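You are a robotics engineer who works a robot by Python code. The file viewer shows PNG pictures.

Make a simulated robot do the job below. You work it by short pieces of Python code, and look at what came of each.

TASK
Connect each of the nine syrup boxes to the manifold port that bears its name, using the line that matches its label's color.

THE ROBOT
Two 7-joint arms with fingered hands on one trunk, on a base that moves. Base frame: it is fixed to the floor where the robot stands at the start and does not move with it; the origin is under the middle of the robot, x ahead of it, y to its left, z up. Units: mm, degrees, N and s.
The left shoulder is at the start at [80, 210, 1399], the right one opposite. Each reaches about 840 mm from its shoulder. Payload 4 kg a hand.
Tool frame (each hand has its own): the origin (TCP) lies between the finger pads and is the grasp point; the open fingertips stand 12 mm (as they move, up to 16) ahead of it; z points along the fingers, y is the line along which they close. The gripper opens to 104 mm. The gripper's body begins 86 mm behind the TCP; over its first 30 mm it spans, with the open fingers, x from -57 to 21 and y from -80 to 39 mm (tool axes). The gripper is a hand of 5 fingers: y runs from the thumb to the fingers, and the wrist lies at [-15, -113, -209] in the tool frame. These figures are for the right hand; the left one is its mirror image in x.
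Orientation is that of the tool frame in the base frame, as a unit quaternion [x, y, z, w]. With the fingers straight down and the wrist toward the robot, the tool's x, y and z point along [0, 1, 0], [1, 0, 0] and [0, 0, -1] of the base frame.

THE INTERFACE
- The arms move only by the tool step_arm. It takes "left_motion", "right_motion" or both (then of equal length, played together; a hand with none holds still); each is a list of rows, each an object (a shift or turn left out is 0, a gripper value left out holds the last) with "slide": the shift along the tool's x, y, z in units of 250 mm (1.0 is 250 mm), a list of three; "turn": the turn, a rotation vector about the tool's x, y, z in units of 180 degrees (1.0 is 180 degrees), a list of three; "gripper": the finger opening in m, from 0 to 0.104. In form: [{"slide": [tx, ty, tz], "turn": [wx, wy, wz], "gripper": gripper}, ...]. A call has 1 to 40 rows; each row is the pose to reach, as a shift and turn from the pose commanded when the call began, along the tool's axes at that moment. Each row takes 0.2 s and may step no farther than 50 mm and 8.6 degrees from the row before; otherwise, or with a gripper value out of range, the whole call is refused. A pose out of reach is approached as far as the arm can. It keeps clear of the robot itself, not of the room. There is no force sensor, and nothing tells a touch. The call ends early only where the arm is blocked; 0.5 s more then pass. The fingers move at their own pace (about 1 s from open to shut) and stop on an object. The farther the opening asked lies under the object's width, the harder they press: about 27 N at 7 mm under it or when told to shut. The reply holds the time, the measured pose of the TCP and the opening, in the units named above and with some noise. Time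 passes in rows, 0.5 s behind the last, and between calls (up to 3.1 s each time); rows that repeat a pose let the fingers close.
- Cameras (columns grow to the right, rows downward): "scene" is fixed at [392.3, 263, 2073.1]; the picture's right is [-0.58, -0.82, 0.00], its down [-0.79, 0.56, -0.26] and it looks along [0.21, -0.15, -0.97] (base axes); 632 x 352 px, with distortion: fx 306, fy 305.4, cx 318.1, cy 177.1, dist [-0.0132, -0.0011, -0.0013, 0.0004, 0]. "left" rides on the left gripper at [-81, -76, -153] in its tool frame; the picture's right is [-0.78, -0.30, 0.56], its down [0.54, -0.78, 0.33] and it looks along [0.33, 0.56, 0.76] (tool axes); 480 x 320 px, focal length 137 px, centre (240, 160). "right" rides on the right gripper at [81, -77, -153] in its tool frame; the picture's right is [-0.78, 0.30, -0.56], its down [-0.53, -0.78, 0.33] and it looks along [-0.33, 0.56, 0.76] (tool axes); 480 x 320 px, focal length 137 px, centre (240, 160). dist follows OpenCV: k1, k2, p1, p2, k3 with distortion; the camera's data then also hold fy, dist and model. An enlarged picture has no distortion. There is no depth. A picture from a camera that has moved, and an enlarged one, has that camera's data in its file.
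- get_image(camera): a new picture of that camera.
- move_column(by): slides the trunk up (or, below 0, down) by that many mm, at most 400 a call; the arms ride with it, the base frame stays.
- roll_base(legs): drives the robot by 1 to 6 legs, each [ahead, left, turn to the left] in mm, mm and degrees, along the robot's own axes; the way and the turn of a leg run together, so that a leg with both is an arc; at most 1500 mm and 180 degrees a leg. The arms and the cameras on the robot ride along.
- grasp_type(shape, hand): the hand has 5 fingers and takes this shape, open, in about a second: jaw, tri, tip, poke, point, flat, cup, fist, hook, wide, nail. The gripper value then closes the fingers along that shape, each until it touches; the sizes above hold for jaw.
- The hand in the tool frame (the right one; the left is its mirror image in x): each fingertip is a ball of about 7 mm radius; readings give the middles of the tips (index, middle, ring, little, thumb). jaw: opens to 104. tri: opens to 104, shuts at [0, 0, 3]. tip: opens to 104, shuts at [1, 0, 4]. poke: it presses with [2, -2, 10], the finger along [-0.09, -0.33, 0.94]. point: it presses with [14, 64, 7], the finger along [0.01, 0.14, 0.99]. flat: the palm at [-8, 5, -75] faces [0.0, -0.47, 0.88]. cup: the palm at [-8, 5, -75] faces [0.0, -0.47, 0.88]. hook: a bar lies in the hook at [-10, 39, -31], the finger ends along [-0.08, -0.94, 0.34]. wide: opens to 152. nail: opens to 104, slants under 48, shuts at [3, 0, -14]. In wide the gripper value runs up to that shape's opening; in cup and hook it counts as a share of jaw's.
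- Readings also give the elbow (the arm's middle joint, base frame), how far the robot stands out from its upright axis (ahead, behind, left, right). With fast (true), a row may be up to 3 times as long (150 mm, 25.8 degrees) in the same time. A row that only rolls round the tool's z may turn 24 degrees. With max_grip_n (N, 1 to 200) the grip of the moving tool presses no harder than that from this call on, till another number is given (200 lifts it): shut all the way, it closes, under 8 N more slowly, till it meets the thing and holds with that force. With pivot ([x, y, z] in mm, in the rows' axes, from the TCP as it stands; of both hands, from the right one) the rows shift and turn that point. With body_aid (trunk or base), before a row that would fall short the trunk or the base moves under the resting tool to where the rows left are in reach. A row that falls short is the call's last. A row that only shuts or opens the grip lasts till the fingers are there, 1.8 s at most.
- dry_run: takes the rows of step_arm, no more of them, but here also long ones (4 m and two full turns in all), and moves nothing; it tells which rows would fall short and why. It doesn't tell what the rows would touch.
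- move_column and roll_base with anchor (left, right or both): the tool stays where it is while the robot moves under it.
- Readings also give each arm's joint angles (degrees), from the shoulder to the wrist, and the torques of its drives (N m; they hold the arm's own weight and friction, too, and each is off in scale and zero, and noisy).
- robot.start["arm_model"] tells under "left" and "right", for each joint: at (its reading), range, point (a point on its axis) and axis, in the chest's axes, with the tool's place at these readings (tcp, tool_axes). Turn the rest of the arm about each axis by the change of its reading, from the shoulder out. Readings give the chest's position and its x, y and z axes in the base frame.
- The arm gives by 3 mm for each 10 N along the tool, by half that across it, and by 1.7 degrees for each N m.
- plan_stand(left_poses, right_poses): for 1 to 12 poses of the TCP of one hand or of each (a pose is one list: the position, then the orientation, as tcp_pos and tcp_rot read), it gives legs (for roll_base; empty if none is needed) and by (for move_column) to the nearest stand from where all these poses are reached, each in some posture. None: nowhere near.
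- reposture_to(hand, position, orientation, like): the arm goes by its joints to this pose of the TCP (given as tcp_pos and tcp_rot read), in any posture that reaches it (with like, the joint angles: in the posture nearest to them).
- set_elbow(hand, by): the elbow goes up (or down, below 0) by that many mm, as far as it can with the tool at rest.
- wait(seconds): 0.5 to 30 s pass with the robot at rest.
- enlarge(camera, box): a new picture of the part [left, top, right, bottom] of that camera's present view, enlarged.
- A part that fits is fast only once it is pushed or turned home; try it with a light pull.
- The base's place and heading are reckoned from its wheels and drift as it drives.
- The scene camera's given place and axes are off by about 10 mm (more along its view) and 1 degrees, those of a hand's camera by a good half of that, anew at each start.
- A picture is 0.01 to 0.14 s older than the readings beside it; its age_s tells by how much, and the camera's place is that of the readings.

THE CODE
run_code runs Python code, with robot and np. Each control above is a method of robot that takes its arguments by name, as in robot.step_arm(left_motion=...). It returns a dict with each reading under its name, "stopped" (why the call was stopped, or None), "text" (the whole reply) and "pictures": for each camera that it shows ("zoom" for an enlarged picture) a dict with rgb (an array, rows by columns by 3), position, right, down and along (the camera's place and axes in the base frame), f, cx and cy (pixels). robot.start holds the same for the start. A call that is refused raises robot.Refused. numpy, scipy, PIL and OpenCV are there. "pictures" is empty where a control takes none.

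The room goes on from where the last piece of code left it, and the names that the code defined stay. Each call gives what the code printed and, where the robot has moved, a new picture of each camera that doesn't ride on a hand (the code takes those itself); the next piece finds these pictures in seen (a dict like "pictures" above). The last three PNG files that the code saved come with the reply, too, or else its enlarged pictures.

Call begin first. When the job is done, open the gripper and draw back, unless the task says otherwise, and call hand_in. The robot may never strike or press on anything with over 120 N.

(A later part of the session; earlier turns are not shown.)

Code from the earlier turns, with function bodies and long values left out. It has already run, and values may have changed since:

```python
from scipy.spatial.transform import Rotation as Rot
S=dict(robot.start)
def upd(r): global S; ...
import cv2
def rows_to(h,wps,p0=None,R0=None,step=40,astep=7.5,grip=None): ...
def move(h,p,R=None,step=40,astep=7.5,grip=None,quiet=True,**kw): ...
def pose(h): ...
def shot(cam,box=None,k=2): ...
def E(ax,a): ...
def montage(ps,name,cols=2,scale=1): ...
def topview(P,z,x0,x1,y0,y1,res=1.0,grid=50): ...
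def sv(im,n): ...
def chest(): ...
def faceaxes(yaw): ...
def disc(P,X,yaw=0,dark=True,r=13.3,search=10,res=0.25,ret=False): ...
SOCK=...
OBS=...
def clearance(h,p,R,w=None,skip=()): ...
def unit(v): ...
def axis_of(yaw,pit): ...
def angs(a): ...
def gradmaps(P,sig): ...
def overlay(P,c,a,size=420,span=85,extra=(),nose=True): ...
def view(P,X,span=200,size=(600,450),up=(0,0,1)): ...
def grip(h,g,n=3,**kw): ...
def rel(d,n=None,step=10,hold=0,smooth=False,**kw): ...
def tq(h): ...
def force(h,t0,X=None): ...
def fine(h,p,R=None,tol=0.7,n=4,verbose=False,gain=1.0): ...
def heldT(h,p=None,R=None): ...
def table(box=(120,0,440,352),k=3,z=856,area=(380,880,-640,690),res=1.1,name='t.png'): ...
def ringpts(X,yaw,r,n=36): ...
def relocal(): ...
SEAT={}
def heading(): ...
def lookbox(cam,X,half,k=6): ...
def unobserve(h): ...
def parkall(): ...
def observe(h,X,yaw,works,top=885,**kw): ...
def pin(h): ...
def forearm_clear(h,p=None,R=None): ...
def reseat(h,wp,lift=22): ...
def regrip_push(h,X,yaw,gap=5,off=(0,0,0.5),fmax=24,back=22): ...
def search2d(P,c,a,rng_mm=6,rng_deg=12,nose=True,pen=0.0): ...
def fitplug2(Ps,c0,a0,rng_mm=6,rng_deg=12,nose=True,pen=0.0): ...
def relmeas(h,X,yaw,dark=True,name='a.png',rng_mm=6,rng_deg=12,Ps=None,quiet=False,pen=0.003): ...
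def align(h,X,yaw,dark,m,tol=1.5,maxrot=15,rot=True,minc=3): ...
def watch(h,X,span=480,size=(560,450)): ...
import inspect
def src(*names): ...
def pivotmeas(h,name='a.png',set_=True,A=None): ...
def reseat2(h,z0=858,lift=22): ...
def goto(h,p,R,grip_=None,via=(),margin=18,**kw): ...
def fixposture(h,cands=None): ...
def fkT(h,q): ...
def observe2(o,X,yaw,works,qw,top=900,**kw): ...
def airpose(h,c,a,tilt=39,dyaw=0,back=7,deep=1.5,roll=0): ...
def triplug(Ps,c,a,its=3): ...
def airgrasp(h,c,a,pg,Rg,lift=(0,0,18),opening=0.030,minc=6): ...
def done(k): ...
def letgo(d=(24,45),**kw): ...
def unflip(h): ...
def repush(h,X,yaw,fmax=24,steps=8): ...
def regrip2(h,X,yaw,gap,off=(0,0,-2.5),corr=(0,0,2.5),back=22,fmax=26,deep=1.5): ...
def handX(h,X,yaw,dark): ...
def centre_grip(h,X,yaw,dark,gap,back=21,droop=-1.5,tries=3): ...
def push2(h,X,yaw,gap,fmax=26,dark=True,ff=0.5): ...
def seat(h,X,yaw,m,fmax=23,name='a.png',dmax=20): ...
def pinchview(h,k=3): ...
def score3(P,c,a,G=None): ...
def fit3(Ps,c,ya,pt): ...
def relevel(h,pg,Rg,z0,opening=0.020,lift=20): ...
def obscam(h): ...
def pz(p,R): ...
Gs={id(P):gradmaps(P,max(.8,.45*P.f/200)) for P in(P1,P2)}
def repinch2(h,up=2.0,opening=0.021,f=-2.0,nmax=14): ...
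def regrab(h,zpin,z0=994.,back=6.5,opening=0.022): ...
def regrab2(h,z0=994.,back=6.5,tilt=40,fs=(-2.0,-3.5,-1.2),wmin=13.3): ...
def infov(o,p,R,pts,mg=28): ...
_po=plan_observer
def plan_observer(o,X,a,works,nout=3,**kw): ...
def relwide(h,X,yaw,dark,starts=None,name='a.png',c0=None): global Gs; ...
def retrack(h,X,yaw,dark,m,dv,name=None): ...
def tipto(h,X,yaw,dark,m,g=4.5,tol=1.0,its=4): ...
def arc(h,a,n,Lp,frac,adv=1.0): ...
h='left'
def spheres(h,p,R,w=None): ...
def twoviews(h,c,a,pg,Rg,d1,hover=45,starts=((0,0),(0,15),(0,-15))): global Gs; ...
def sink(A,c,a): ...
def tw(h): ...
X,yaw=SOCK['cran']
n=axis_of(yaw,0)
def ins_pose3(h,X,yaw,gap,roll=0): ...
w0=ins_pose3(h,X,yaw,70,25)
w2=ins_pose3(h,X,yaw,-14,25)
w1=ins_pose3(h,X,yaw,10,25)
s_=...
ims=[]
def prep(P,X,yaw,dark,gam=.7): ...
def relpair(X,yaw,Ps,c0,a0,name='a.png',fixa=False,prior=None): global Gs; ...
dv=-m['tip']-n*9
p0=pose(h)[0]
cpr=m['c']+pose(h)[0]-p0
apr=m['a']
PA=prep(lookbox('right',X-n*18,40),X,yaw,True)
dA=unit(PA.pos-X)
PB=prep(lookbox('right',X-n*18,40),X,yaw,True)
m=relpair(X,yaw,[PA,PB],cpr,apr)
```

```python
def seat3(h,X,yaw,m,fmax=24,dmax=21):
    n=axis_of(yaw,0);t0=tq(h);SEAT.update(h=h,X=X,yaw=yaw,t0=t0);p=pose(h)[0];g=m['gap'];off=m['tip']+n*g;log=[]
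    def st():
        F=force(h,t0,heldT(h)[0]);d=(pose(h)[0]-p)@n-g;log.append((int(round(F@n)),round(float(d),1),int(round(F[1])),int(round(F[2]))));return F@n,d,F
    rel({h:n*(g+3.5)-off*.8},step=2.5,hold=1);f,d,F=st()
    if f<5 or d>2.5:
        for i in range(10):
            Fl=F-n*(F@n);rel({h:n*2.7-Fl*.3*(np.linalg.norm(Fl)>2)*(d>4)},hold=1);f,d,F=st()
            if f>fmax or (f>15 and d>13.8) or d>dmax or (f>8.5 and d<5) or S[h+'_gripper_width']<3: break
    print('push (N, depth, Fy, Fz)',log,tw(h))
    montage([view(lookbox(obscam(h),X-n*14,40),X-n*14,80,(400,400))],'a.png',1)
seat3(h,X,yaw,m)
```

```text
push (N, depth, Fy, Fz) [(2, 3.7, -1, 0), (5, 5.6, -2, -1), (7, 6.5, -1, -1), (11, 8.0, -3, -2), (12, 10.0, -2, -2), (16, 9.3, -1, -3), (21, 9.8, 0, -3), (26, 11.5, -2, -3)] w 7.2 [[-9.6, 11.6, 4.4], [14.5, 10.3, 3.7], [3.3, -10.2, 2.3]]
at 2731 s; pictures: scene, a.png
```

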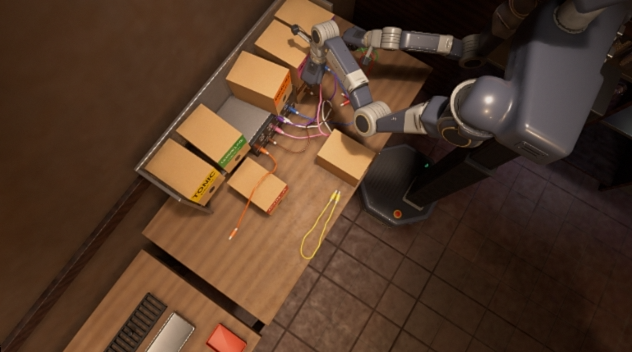

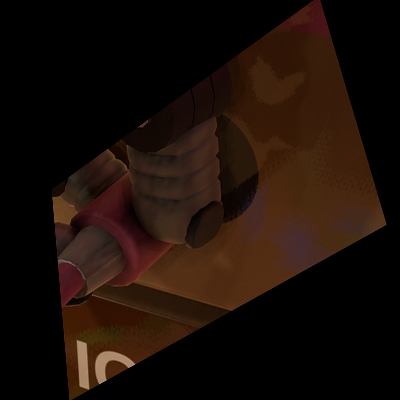

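```python
F=force(h,SEAT['t0']);rel({h:-n*(F@n-5)*.45},hold=1);print(force(h,SEAT['t0']))
observe('right',X,yaw,[pose(h),w2],top=920,camok=lambda c:c[1]<-340 and 690<c[0] and 1000<c[2]<1090,minang=0,n=20000,dist=(200,330))
def sideview(X,yaw,dark,gap,cam,span=80,size=(520,420)):
    n=axis_of(yaw,0);c0=X-n*(14+gap);P=prep(lookbox(cam,c0,40),X,yaw,dark)
    Xc=c0-n*4;im=view(P,Xc,span,size).copy();z=unit(Xc-P.pos);xr=unit(np.cross(z,[0,0,1]));yd=np.cross(z,xr);D=np.linalg.norm(Xc-P.pos)
    pts=np.vstack([X-n*np.arange(0,60,2.)[:,None],ringpts(X,yaw,13.3),ringpts(X-n*gap,yaw,8.3,24),ringpts(X-n*(gap+28),yaw,8.3,24)]);v=pts-P.pos
    for q in np.c_[v@xr,v@yd]/(v@z)[:,None]*D*size[0]/span+[size[0]/2,size[1]/2]: cv2.circle(im,(int(round(q[0])),int(round(q[1]))),1,(0,255,255),-1)
    print('disc',P.ds,P.dv);return im
montage([sideview(X,yaw,True,4.5,'right'),(255*(watch('right',X+[-20,0,60],260,(520,420))/255.)**.7).astype(np.uint8)],'a.png',2)
```

```text
[ 0.5 -3.3  2.8]
right at [ 609.7 -265.7 1017.9] err [ 1.1  0.5 -0.3] ang 0.5 clear (np.float64(31.5), 'grape', 20) J [10, 23, -18, 51, 68, -94, 61] elbow [ 379. -517. 1158.]
observer camera [ 741. -391. 1074.]
disc 0.24 [ 2.8 -0.5  1.7]
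at 2735 s; pictures: scene, a.png
```

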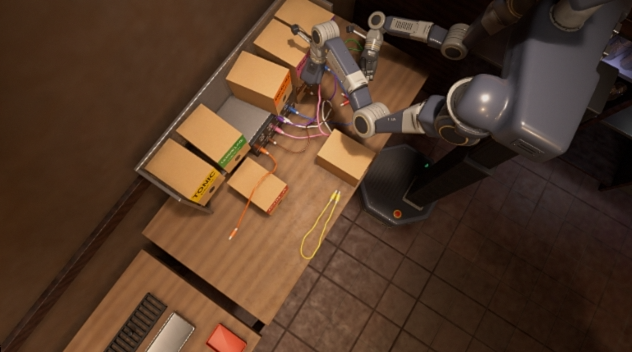

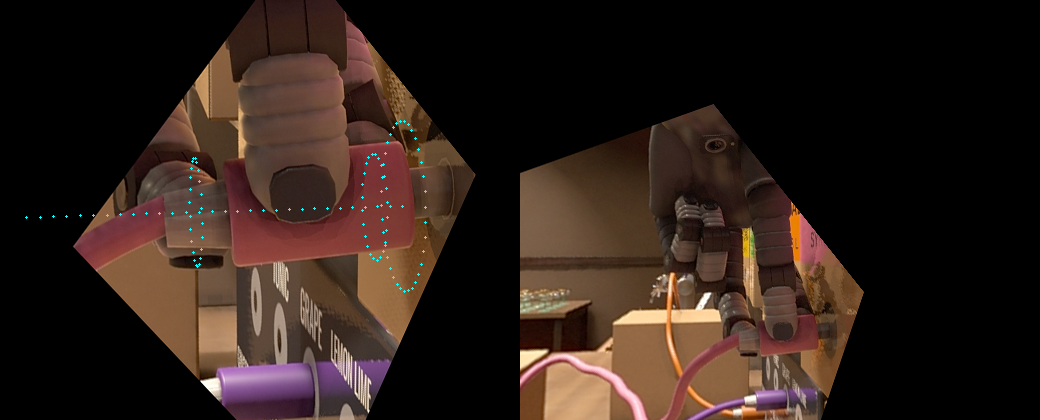

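```python
def turn_about(h,Q,dR,k=2):
    p,R=pose(h);wp=(Q+dR.apply(p-Q),dR*R);rows=rows_to(h,[wp],step=3,astep=1.5);upd(robot.step_arm(**{h+'_motion':rows+rows[-1:]}))
n,eu,ev=faceaxes(yaw);dR=Rot.from_rotvec(np.array([0,1,0])*np.radians(5))*E('z',-1.5);print(dR.apply(axis_of(2,5)))
Xh=X-np.array([2.2,-4.7,0.6]);Q=Xh+n*3;p,R=pose(h);print(clearance(h,Q+dR.apply(p-Q)+n*5+[2.2,0,0],dR*R,10))
turn_about(h,Q,dR);F=force(h,SEAT['t0']);print(F)
def push3(h,X,yaw,gap,fmax=26):
    n=axis_of(yaw,0);t1=SEAT['t0'];F=force(h,t1);p0=pose(h)[0];log=[]
    for i in range(10):
        Fl=F-n*(F@n);rel({h:n*2.5-Fl*.35*(np.linalg.norm(Fl)>1.5)},hold=1);F=force(h,t1);d=(pose(h)[0]-p0)@n;log.append((int(round(F@n)),round(float(d),1),int(round(F[1])),int(round(F[2]))))
        if F@n>fmax or (F@n>16 and d>gap+1) or d>gap+6 or S[h+'_gripper_width']<3: break
    print('push (N, travel, Fy, Fz)',log,tw(h))
push3(h,X,yaw,5.5)
montage([(255*(view(lookbox('right',X-n*10,40),X-n*14,80,(520,420))/255.)**.7).astype(np.uint8),(255*(watch('right',X+[-20,0,60],260,(520,420))/255.)**.7).astype(np.uint8)],'a.png',2)
```

```text
[1. 0. 0.]
(np.float64(-7.9), 'cran', 7)
[ 0.1 -4.8  4.6]
push (N, travel, Fy, Fz) [(4, -0.2, 0, 2), (8, 1.5, 0, 0), (13, 2.1, 1, -1), (17, 2.8, 1, -1), (19, 4.9, 1, -2), (15, 9.2, 0, -1), (17, 11.4, -1, -1)] w 4.1 [[-12.5, 10.2, 4.6], [15.6, 11.4, 5.3], [4.1, -10.8, 2.1]]
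at 2741 s; pictures: scene, a.png
```

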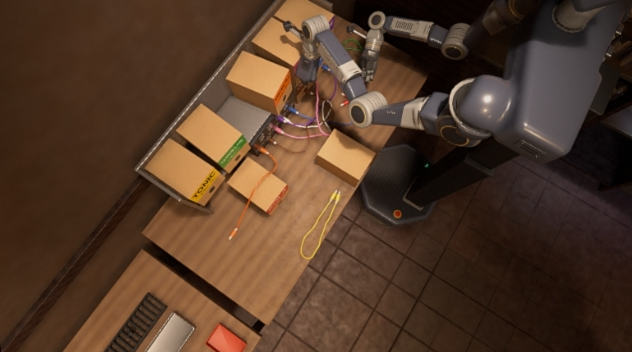

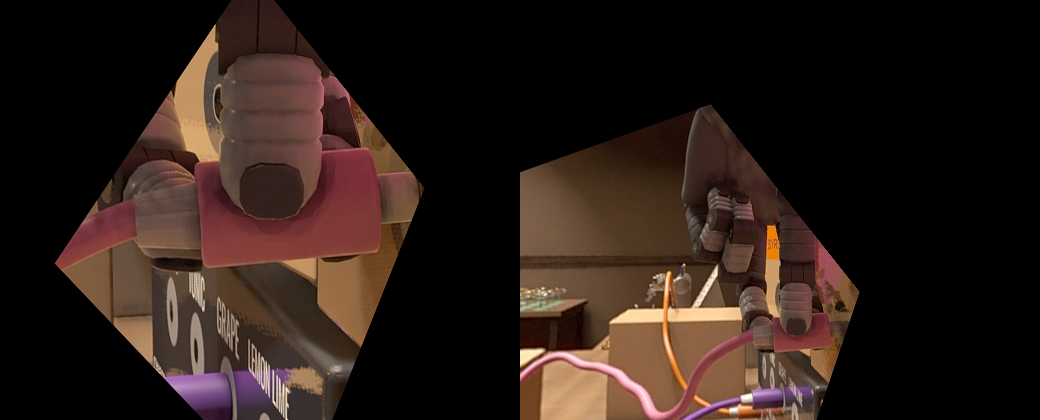

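```python
F=force(h,SEAT['t0']);rel({h:-n*max(0,F@n-3)*.4},hold=1);print(force(h,SEAT['t0']))
ty=pose(h)[1].apply([0,1,0]);Q=pin(h)+n*28
turn_about(h,Q,Rot.from_rotvec(np.array([0,1,0])*np.radians(-4)));print(force(h,SEAT['t0']),tw(h),pin(h))
P=shot('scene',[250,10,370,110],5);sv(topview(P,1139,740,1040,-420,80,.6,50),'t.png')
montage([(255*(view(lookbox('right',X-n*10,40),X-n*8,80,(520,420))/255.)**.7).astype(np.uint8),(255*(watch('right',X+[-20,0,60],260,(520,420))/255.)**.7).astype(np.uint8)],'a.png',2)
```

```text
[ 5.2 -1.   1. ]
[ 5.8 -2.1 -0.6] w 3.8 [[-11.7, 12.4, 5.1], [13.8, 10.1, 5.2], [1.2, -11.2, 2.0]] [ 788.2 -181.3 1040.9]
at 2742 s; pictures: scene, t.png, a.png
```

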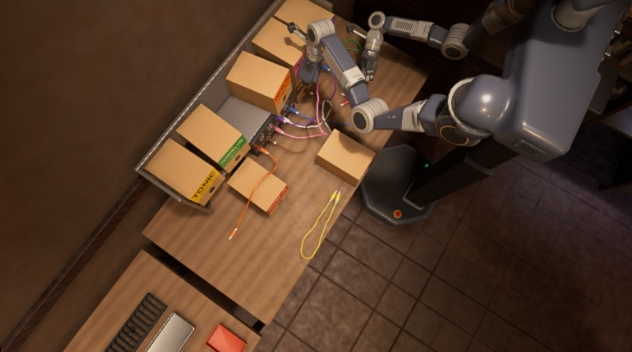

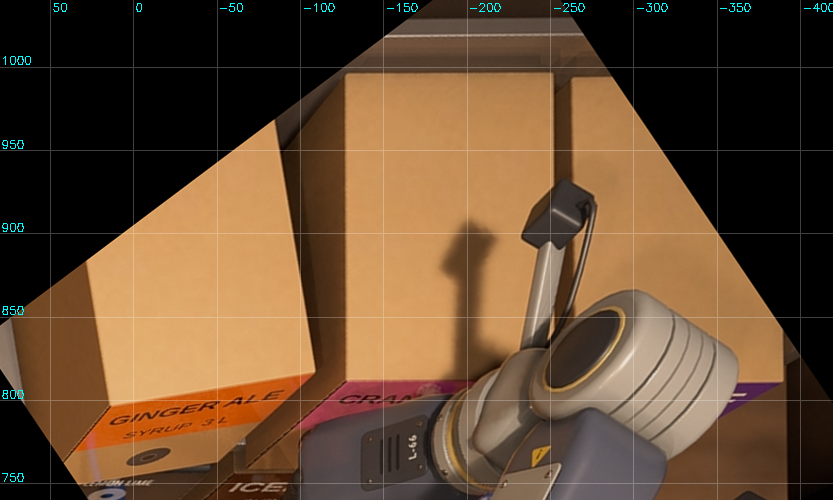

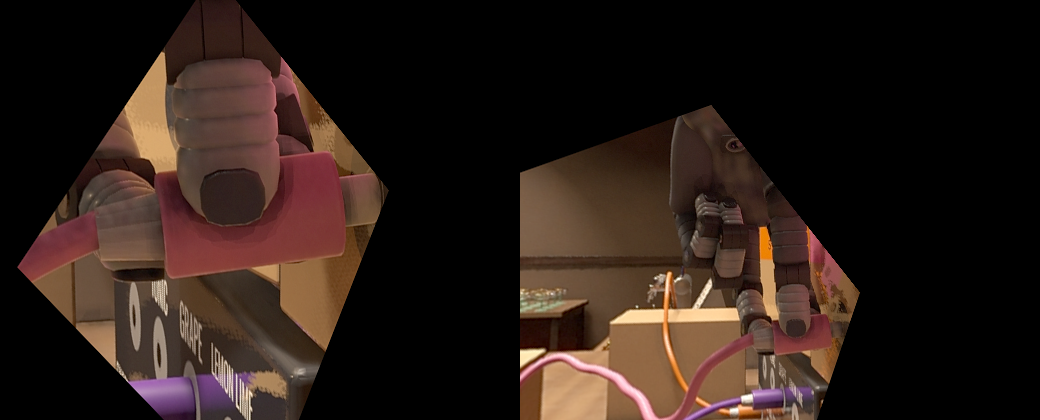

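```python
X=np.array([811.3,-189.9,1038.1]);SOCK['cran']=(X,.4);yaw=.4;n=axis_of(yaw,0);OBS['cran']=([810,-253,1005],[1000,-127,1139])
for i in range(3):
    F=force(h,SEAT['t0'])
    if F@n>12: break
    rel({h:n*2.2+[0,0,.4]},hold=1);print(force(h,SEAT['t0']),pin(h))
def plan_observer(o,X,a,works,nout=3,**kw):
    out=_po(o,X,a,works,nout=nout*5,**kw);ok=[w for w in out if infov(o,*w,[np.array(X)+a*25,np.array(X)-a*50],24)]
    print('observer poses',len(out),len(ok));return ok[:nout]
observe('right',X,yaw,[pose(h)],top=920,camok=lambda c:c[1]<-340 and 660<c[0] and 1000<c[2]<1110,minang=0,n=30000,dist=(200,380))
montage([sideview(X,yaw,True,4.5,'right'),(255*(watch('right',X+[-20,0,60],260,(520,420))/255.)**.7).astype(np.uint8)],'a.png',2)
```

```text
[ 9.  -2.1 -0.5] [ 788.4 -181.1 1041. ]
[14.9 -2.5 -2.1] [ 788.7 -181.2 1041. ]
observer poses 25 23
right at [ 620.1 -252.9 1051.3] err [ 0.1 -1.  -1.4] ang 0.6 clear (np.float64(40.5), 'grape', 20) J [9, 22, -16, 57, 71, -93, 69] elbow [ 370. -511. 1156.]
observer camera [ 743. -389. 1097.]
disc 0.5 [ 1.8 -0.9 -1. ]
at 2744 s; pictures: scene, a.png
```

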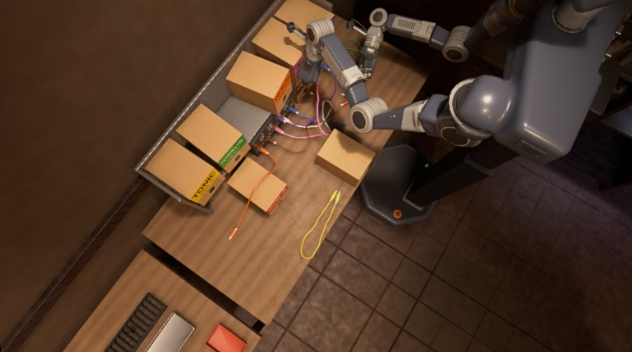

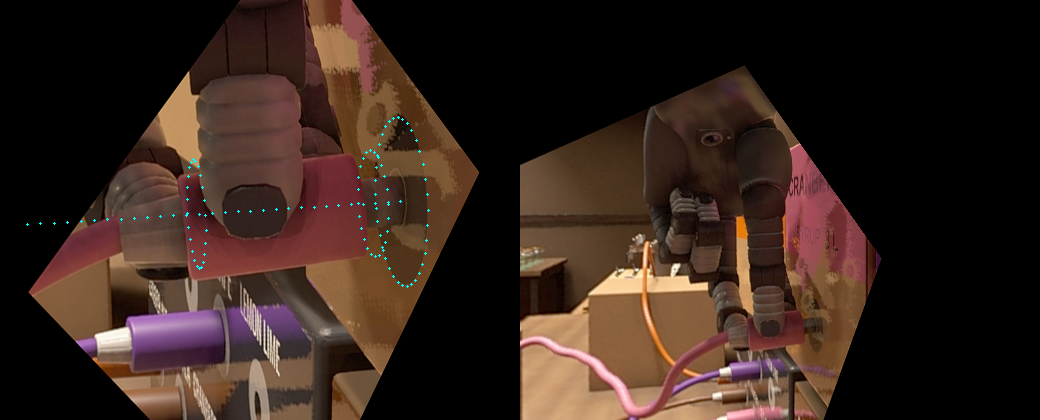

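```python
F=force(h,SEAT['t0']);rel({h:-n*max(0,F@n-3)*.42},hold=1);print(force(h,SEAT['t0']))
grip(h,0.0,3,max_grip_n=4);print(tw(h))
p,R=pose(h);ty=R.apply([0,1,0]);sg=np.sign(Rot.from_rotvec(ty*.1).apply(n)[2]);dR=Rot.from_rotvec(ty*sg*np.radians(13));Q=pin(h)
wp=(Q+dR.apply(p-Q)+R.apply([0,0,1.2]),dR*R);rows=rows_to(h,[wp],step=3,astep=2.5);upd(robot.step_arm(left_motion=rows+rows[-1:]));print(tw(h))
grip(h,0.0,3,max_grip_n=200);print(tw(h),clearance(h,pose(h)[0]+n*9,pose(h)[1],10))
montage([sideview(X,yaw,True,6,'right'),(255*(watch('right',X+[-20,0,60],260,(520,420))/255.)**.7).astype(np.uint8)],'a.png',2)
```

```text
[ 4.6 -2.7  0.3]
w 3.1 [[-10.2, 13.0, 5.4], [9.8, 9.7, 4.3], [-1.5, -12.3, 3.4]]
w 4.4 [[-9.9, 12.5, 5.1], [10.0, 9.3, 3.7], [-0.2, -12.8, 4.0]]
w 2.3 [[-6.8, 11.3, 4.9], [11.8, 8.9, 5.4], [0.6, -11.5, 2.9]] (np.float64(-1.5), 'cran', 0)
disc 0.57 [-1.5 -0.2 -2.4]
at 2749 s; pictures: scene, a.png
```

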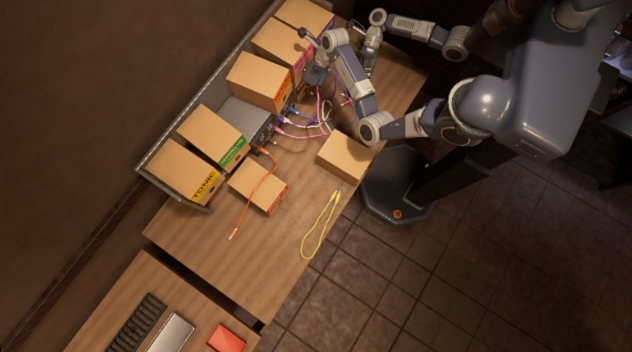

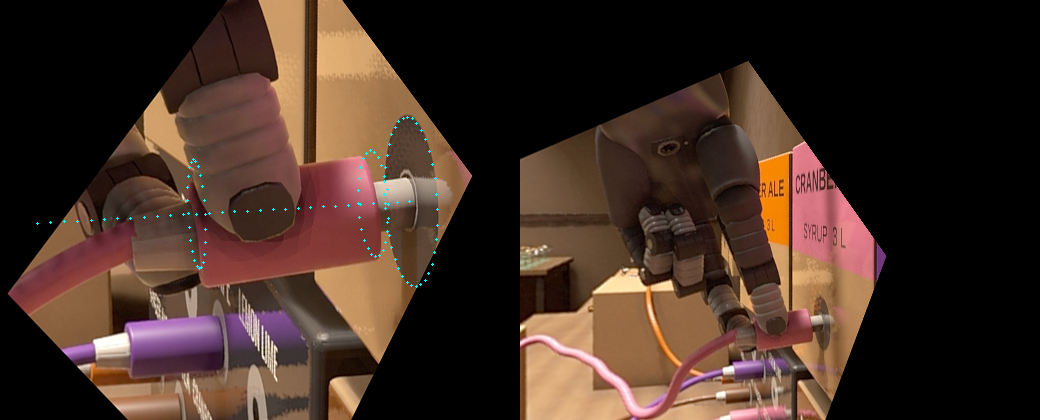

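```python
Q=pin(h)+axis_of(0,6)*30;turn_about(h,Q,Rot.from_rotvec(np.array([0,1,0])*np.radians(6.5)));print(force(h,SEAT['t0']),tw(h))
im=sideview(X,yaw,True,6,'right')
montage([im,(255*(view(lookbox('scene',X,40),X-n*10,90,(520,420))/255.)**.7).astype(np.uint8)],'a.png',2)
```

```text
[12.  -3.1 -2.5] w 0.4 [[-10.1, 9.5, 4.5], [10.9, 9.1, 5.4], [-0.7, -11.1, 3.0]]
disc 0.55 [-2.  0. -2.]
at 2751 s; pictures: scene, a.png
```

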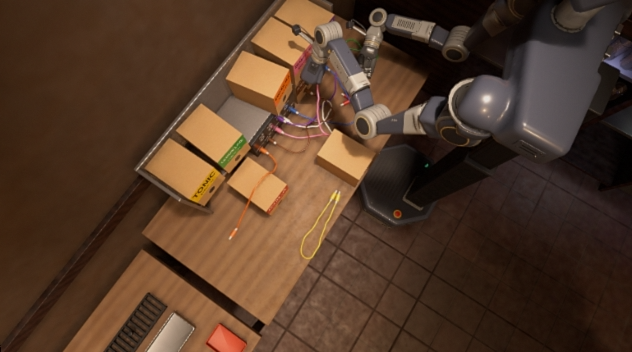

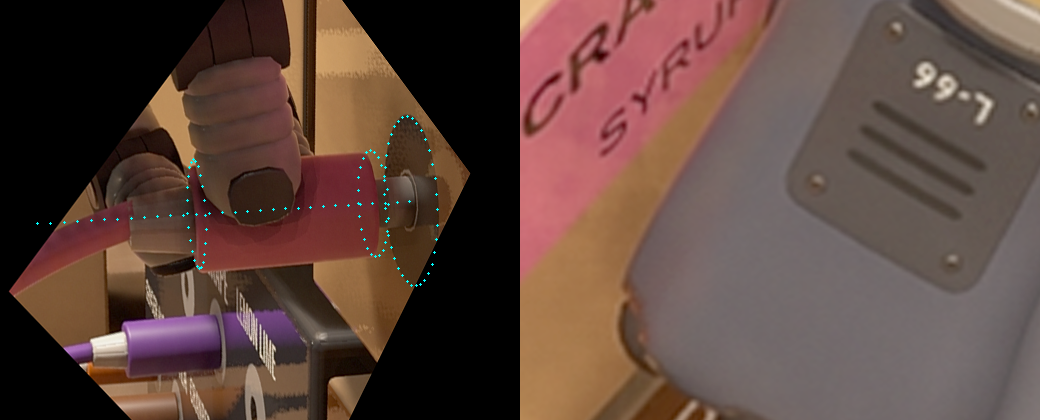

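```python
im=sideview(X,yaw,True,5,'right'); montage([im],'a.png',1); print(force(h,SEAT['t0']), pose(h)[0], S['left_gripper_width']); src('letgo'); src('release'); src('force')
```

```text
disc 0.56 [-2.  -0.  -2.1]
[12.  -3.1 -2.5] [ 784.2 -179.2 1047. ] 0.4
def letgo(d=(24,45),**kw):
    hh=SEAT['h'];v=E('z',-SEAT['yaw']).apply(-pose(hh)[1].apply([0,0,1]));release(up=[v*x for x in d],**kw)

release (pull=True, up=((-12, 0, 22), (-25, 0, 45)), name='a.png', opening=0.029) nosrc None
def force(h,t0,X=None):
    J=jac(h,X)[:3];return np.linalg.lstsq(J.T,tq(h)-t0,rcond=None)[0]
at 2751 s; pictures: a.png
```

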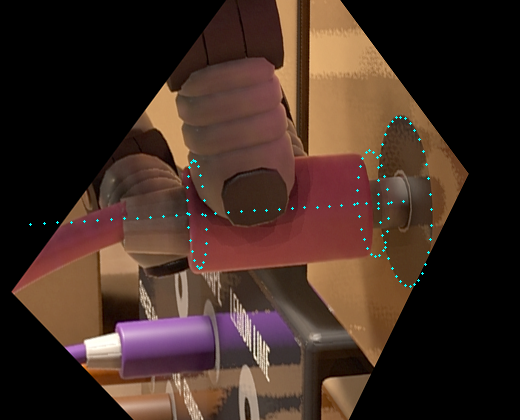

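```python
def push4(h,X,yaw,gap,fmax=24,stp=2.2,nmax=8):
    n=axis_of(yaw,0);t1=SEAT['t0'];F=force(h,t1);p0=pose(h)[0];log=[]
    for i in range(nmax):
        Fl=F-n*(F@n);rel({h:n*stp-Fl*.35*(np.linalg.norm(Fl)>1.5)},hold=1);F=force(h,t1);d=(pose(h)[0]-p0)@n;log.append((int(round(F@n)),round(float(d),1),int(round(F[1])),int(round(F[2]))))
        if F@n>fmax or (F@n>16 and d>gap+1) or d>gap+5: break
    print('push (N, travel, Fy, Fz)',log,tw(h))
push4(h,X,yaw,5)
im=sideview(X,yaw,True,0,'right'); montage([im],'a.png',1)
```

```text
push (N, travel, Fy, Fz) [(15, 0.4, -2, -3), (18, 1.2, -2, -3), (16, 4.7, -1, -2), (19, 4.9, -1, -2), (23, 4.9, -1, -2), (26, 5.3, -1, -2)] w 0.2 [[-9.3, 7.6, 3.9], [10.6, 8.5, 4.7], [0.8, -11.2, 3.0]]
disc 0.44 [-2.8 -0.7 -5.4]
at 2754 s; pictures: scene, a.png
```

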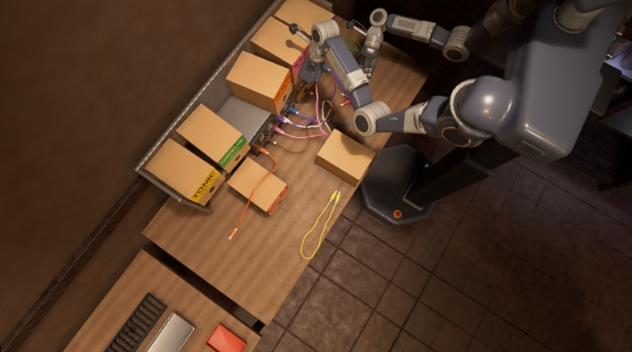

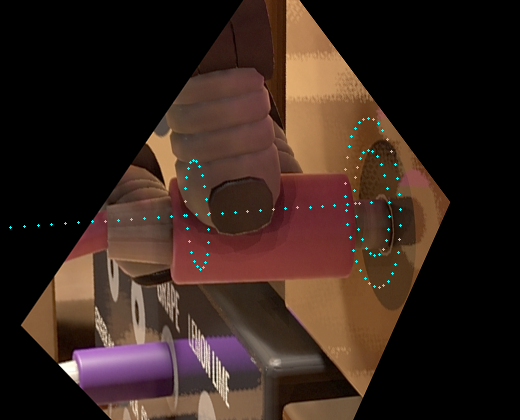

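```python
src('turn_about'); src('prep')
P=prep(lookbox('right',X-n*14,40),X,yaw,True);print(P.ds,P.dv)
montage([view(lookbox('scene',X-n*14,60),X-n*14,160,(500,500)), view(lookbox('left',X-n*14,60),X-n*14,120,(500,500))],'a.png',2)
```

```text
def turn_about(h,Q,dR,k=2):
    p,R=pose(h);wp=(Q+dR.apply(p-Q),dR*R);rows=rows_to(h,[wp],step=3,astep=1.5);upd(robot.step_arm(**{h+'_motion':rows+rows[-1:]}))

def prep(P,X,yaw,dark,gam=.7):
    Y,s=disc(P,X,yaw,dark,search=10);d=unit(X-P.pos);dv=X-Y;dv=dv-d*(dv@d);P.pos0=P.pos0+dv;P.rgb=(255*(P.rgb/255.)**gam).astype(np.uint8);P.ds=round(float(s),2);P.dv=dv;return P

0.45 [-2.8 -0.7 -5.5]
at 2754 s; pictures: a.png
```

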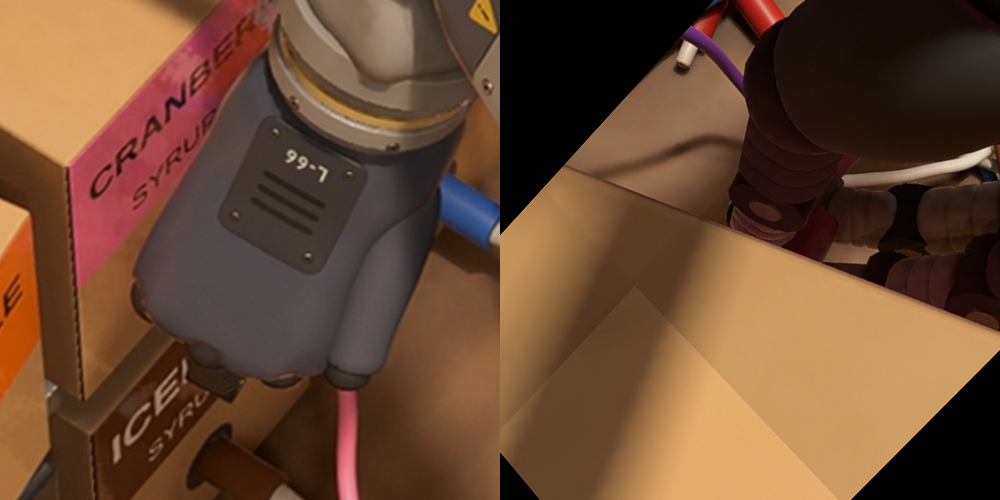

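```python
P=shot('right');
Q=lookbox('right',X+[-10,0,50],110)
montage([view(Q,X+[-20,0,55],240,(800,800))],'a.png',1); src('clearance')
```

```text
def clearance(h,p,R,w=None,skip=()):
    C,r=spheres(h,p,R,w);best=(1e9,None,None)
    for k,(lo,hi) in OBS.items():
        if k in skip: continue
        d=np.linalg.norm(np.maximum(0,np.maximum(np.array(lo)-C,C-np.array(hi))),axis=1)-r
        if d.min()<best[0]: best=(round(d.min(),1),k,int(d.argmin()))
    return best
at 2754 s; pictures: a.png
```

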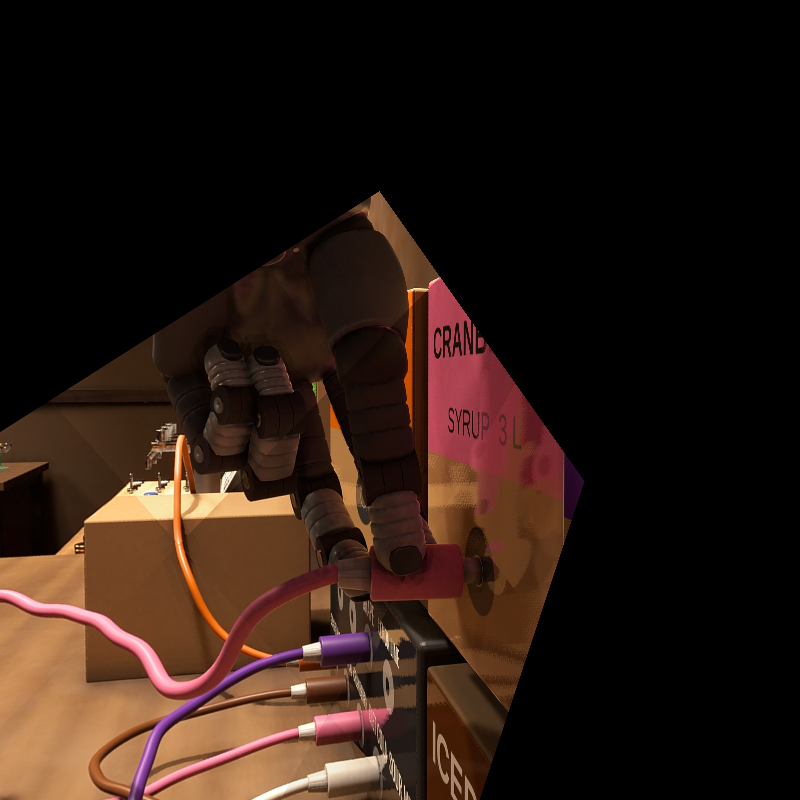

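```python
print(shot('left').pos, OBS['cran'] if 'cran' in OBS else OBS.keys())
p,R=pose(h);print(clearance(h,p,R))
rel({h:-n*1.5},hold=1);print(force(h,SEAT['t0']))
Qp=X+n*8
def rock(h,Q,ax,a):
    turn_about(h,Q,E(ax,a));F=force(h,SEAT['t0']);print(ax,a,np.round(F),pose(h)[0].round(1));return F
F=rock(h,Qp,'y',2.5)
```

```text
[ 837.4 -173.9 1223.8] ([810, -253, 1005], [1000, -127, 1139])
(np.float64(3.7), 'cran', 0)
[22.7  0.8 -2.3]
y 2.5 [24. -0. -1.] [ 790.1 -177.8 1050.6]
at 2755 s; pictures: scene, 3138_zoom.png, 3139_zoom.png, 3140_zoom.png
```

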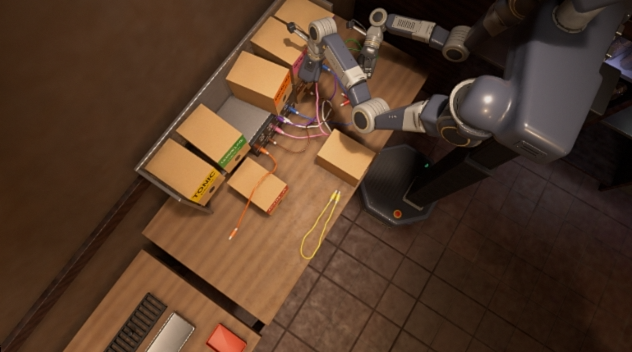

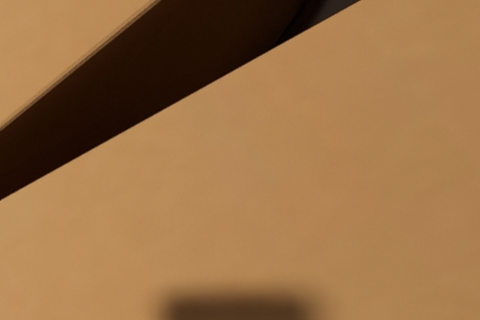

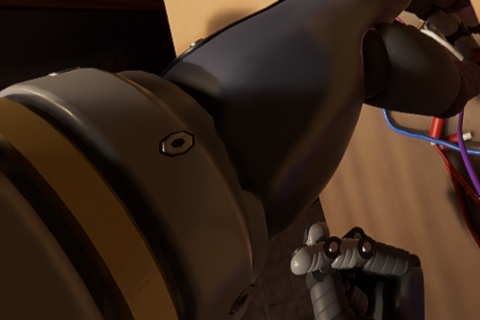

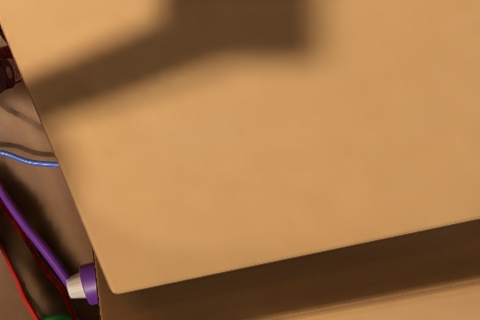

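```python
F=rock(h,Qp,'y',-2.5);F=rock(h,Qp,'y',-2.5);
if F[0]>17: F=rock(h,Qp,'y',-2)
im=sideview(X+n*3,yaw,True,5,'right'); montage([im],'a.png',1)
```

```text
y -2.5 [22. -0. -3.] [ 790.5 -177.6 1048.1]
y -2.5 [23.  1. -3.] [ 789.3 -176.9 1047.9]
y -2 [21.  2. -3.] [ 790.2 -177.1 1047.4]
disc 0.53 [-1.6 -0.1 -2.1]
at 2758 s; pictures: scene, a.png
```

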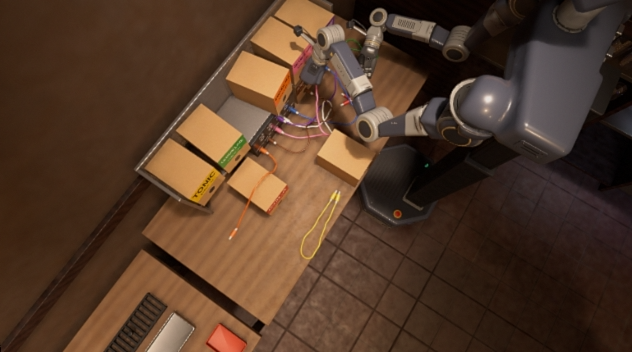

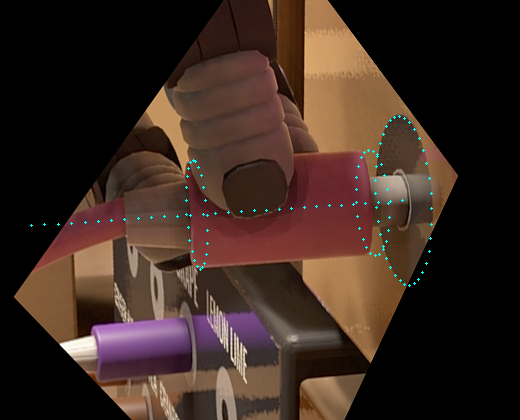

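```python
tot=0
for a in [3,3,-3,-3,-3,-3]:
    F=rock(h,Qp,'z',a);tot+=a
    if F[0]<15: break
print(tot)
im=sideview(X+n*3,yaw,True,5,'right'); montage([im],'a.png',1)
```

```text
z 3 [22. -1. -3.] [ 790.3 -177.5 1047.4]
z 3 [21. -3. -4.] [ 790.7 -178.3 1046.5]
z -3 [22. -3. -3.] [ 790.9 -177.9 1046.5]
z -3 [22.  1. -4.] [ 791.4 -178.3 1046.9]
z -3 [23.  4. -4.] [ 789.6 -176.8 1047.2]
z -3 [25.  5. -4.] [ 789.8 -175.5 1046.6]
-6
disc 0.41 [-0.5  0.  -0.5]
at 2763 s; pictures: scene, a.png
```

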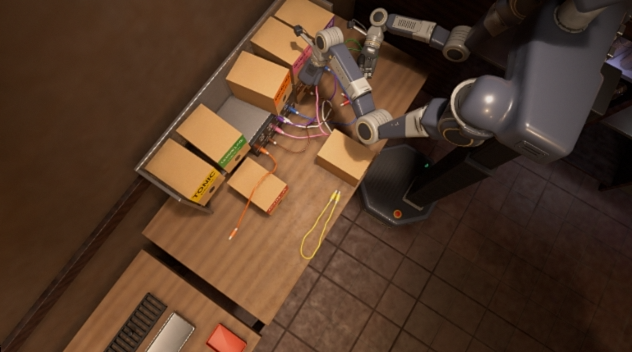

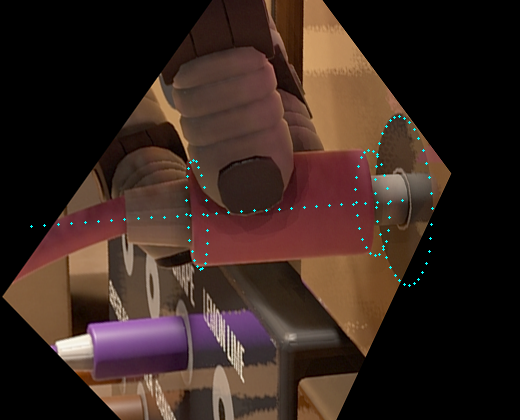

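```python
for a in [3,3,3,3,3,3]:
    F=rock(h,Qp,'z',a);tot+=a
    if F[0]<14: break
print(tot)
im=sideview(X+n*3,yaw,True,5,'right'); montage([im],'a.png',1)
```

```text
z 3 [23.  1. -4.] [ 789.7 -175.9 1046.8]
z 3 [22.  1. -3.] [ 789.8 -177.1 1047.7]
z 3 [21. -2. -4.] [ 789.7 -177.1 1048.5]
z 3 [20. -4. -3.] [ 790.9 -179.  1047.7]
z 3 [19. -4. -5.] [ 790.  -179.6 1048.4]
z 3 [16. -5. -5.] [ 791.2 -180.5 1048.6]
12
disc 0.52 [-1.9 -0.  -2.3]
at 2768 s; pictures: scene, a.png
```

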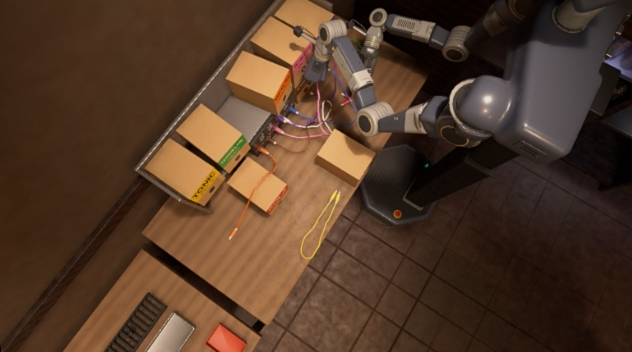

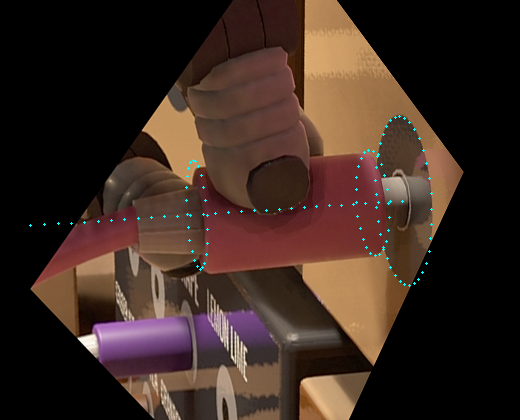

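```python
rel({h:np.array([0,1.0,1.2])},hold=1);print(force(h,SEAT['t0']))
push4(h,X,yaw,4.5,fmax=28)
im=sideview(X+n*3,yaw,True,0,'right'); montage([im],'a.png',1)
```

```text
[14.3 -3.7 -2.3]
push (N, travel, Fy, Fz) [(19, -1.0, -2, -4), (22, -0.5, -1, -3), (25, 2.3, 0, -2), (28, 2.8, 1, -2)] w 0.4 [[-9.3, 5.1, 3.3], [10.8, 12.0, 5.9], [2.1, -8.1, 2.0]]
disc 0.72 [-2.5  0.5 -1.3]
at 2771 s; pictures: scene, a.png
```

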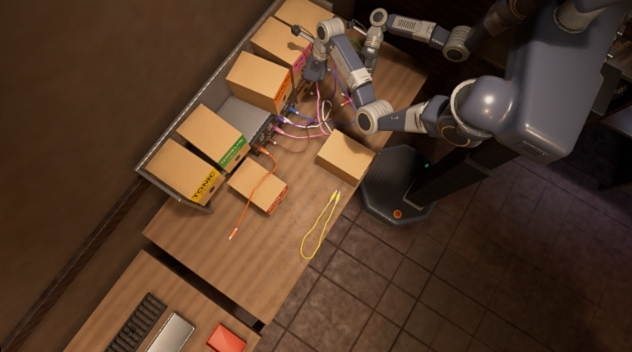

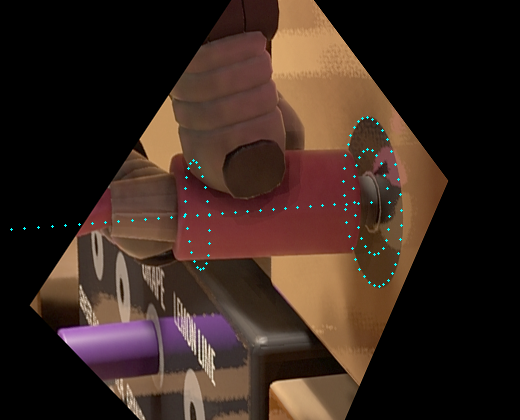

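```python
Qp=X+n*9
for ax,a in [('y',-2),('z',3),('z',3),('y',-2)]:
    F=rock(h,Qp,ax,a)
    if F[0]<18: break
print(tw(h))
im=sideview(X+n*4,yaw,True,0,'right'); montage([im],'a.png',1)
```

```text
y -2 [21. -3. -6.] [ 795.5 -178.  1052.9]
z 3 [20. -4. -5.] [ 794.6 -177.6 1054.2]
z 3 [20. -6. -5.] [ 794.5 -178.5 1054.4]
y -2 [20. -6. -7.] [ 794.8 -178.9 1053. ]
w 0.0 [[-4.0, 5.7, 3.8], [9.8, 11.5, 7.0], [2.8, -3.0, 1.0]]
disc 0.7 [-1.4 -0.  -1.6]
at 2775 s; pictures: scene, a.png
```

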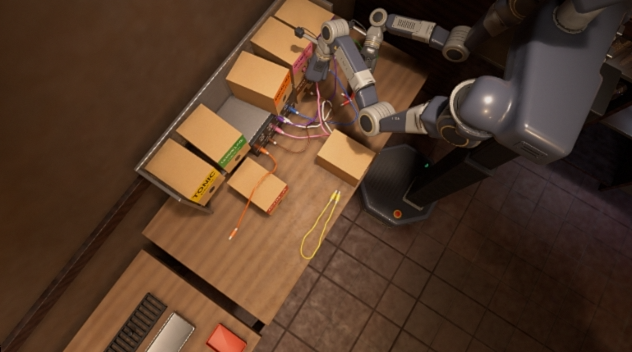

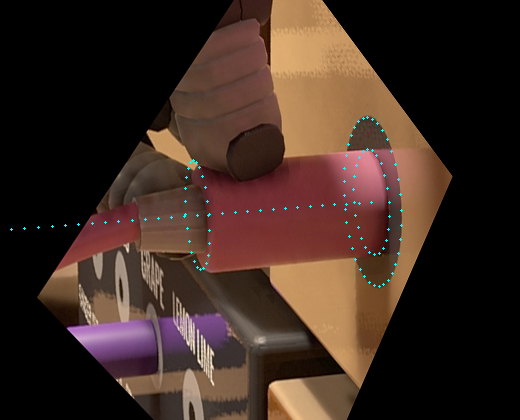

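```python
rel({h:-n*3+np.array([0,1,1.5])},hold=1);print(force(h,SEAT['t0']))
grip(h,0.036)
p,R=pose(h);v=-R.apply([0,0,1]);print(v,tw(h))
rel({h:v*22},step=8,hold=1)
im=sideview(X+n*4,yaw,True,0,'right',span=110); 
rel({h:v*25+np.array([-20,0,0])},step=10,hold=1)
im2=sideview(X+n*4,yaw,True,0,'right',span=110); montage([im,im2],'a.png',2)
```

```text
[15.6 -3.7 -4.4]
[-0.5  0.3  0.8] w 36.7 [[-8.8, 25.4, 3.8], [8.3, 24.9, 2.6], [-0.1, -26.0, 3.1]]
disc 0.71 [-0.1 -0.3 -1.3]
disc 0.75 [ 0.  -0.4 -1.3]
at 2780 s; pictures: scene, a.png
```

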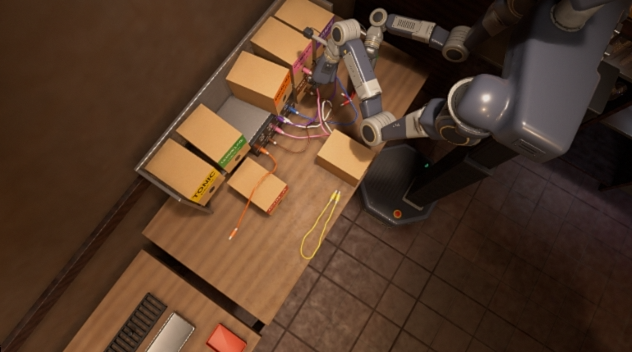

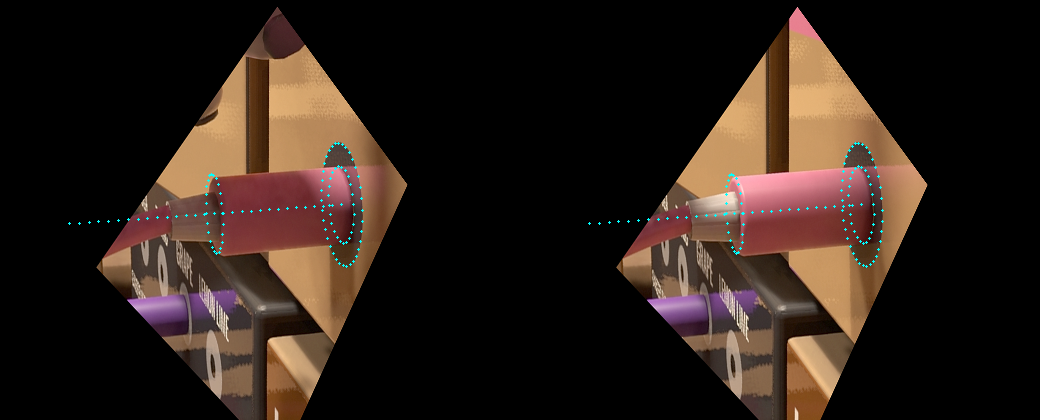

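```python
SOCK['cran']=(X+n*4,yaw); done('pink-box')
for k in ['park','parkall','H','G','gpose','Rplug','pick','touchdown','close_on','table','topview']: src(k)
```

```text
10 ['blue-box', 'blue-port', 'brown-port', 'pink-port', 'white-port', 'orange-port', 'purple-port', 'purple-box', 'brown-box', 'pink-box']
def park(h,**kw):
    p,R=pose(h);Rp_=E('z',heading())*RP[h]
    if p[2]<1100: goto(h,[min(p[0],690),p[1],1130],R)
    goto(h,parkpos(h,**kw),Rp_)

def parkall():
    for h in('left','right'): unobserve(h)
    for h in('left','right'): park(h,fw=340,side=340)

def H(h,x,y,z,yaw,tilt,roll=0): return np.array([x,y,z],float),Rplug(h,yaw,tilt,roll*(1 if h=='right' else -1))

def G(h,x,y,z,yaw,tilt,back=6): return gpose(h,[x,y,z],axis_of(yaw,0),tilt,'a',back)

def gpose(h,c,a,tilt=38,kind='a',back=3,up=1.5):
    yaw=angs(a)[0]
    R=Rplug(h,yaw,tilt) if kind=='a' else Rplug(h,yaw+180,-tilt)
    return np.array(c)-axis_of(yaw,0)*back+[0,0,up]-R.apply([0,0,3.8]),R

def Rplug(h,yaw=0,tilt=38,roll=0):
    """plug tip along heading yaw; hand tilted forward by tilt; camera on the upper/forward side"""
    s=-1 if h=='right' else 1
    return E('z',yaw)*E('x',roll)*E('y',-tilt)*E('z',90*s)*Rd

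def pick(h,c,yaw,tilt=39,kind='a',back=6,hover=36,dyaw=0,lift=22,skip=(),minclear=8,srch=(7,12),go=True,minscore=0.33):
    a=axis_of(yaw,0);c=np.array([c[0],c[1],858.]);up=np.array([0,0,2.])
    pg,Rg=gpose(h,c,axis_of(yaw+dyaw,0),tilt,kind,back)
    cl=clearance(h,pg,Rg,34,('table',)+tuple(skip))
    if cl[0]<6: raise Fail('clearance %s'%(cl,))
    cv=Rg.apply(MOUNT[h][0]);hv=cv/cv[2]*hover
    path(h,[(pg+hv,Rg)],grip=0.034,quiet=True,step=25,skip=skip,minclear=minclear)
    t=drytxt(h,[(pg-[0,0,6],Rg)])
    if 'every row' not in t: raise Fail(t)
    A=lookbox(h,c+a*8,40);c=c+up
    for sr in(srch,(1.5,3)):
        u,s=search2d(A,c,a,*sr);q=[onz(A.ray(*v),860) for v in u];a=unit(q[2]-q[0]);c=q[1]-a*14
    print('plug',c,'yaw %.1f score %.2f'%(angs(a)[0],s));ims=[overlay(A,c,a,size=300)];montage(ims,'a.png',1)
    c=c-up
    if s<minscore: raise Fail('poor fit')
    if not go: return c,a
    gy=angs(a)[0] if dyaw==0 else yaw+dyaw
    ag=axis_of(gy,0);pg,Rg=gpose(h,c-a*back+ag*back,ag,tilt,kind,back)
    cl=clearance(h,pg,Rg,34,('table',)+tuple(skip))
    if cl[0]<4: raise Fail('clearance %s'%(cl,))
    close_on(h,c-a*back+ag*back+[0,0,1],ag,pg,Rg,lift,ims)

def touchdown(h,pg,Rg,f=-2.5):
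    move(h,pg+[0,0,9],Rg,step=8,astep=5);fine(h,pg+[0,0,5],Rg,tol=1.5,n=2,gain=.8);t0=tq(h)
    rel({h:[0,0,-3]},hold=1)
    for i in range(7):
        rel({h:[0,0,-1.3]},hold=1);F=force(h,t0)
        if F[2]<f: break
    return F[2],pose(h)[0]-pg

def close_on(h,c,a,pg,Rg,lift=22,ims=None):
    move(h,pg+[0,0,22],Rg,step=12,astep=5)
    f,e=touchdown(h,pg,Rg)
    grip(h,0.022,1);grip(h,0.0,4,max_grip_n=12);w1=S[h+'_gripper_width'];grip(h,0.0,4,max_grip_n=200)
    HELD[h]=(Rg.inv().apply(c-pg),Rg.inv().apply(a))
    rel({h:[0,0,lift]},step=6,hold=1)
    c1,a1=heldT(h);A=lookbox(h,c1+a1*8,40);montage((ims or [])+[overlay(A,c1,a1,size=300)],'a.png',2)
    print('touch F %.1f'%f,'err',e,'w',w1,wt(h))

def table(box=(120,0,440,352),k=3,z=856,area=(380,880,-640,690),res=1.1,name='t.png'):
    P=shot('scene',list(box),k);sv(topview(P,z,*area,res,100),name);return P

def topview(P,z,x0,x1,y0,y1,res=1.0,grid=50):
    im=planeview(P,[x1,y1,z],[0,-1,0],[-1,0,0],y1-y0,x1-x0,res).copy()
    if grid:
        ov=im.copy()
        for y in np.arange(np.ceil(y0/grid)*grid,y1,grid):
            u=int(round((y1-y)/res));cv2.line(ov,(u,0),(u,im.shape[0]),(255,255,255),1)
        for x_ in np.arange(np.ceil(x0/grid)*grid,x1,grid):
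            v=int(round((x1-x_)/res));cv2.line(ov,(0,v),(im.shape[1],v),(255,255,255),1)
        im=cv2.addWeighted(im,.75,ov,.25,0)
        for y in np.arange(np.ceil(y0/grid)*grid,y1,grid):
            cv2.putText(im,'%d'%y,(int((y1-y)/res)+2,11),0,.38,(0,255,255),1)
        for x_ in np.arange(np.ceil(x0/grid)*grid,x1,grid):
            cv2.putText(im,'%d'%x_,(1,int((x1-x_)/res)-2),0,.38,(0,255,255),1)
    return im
at 2780 s; pictures: none, as the robot has not moved
```

```python
rel({'left':np.array([-50,20,30.])},step=15)
upd(robot.grasp_type(shape='tip',hand='left'));grip('left',0.0)
parkall();relocal()
P=table((160,20,480,300),3);print(chest()[0],heading())
```

```text
(reposture: left hand would fall short: row 2, 3 (row 2: the arm would meet the robot's body; short by )
left at [ 535.6   60.4 1333. ] J [84, 28, -15, 135, 77, -103, -17] elbow [ 280.   50. 1165.]
drift [-1.53, 7.26, 0.02] n 342 med 0.45
[ 201.2 -293.4 1443.8] 0.8572087057539761
at 2798 s; pictures: scene, t.png
```

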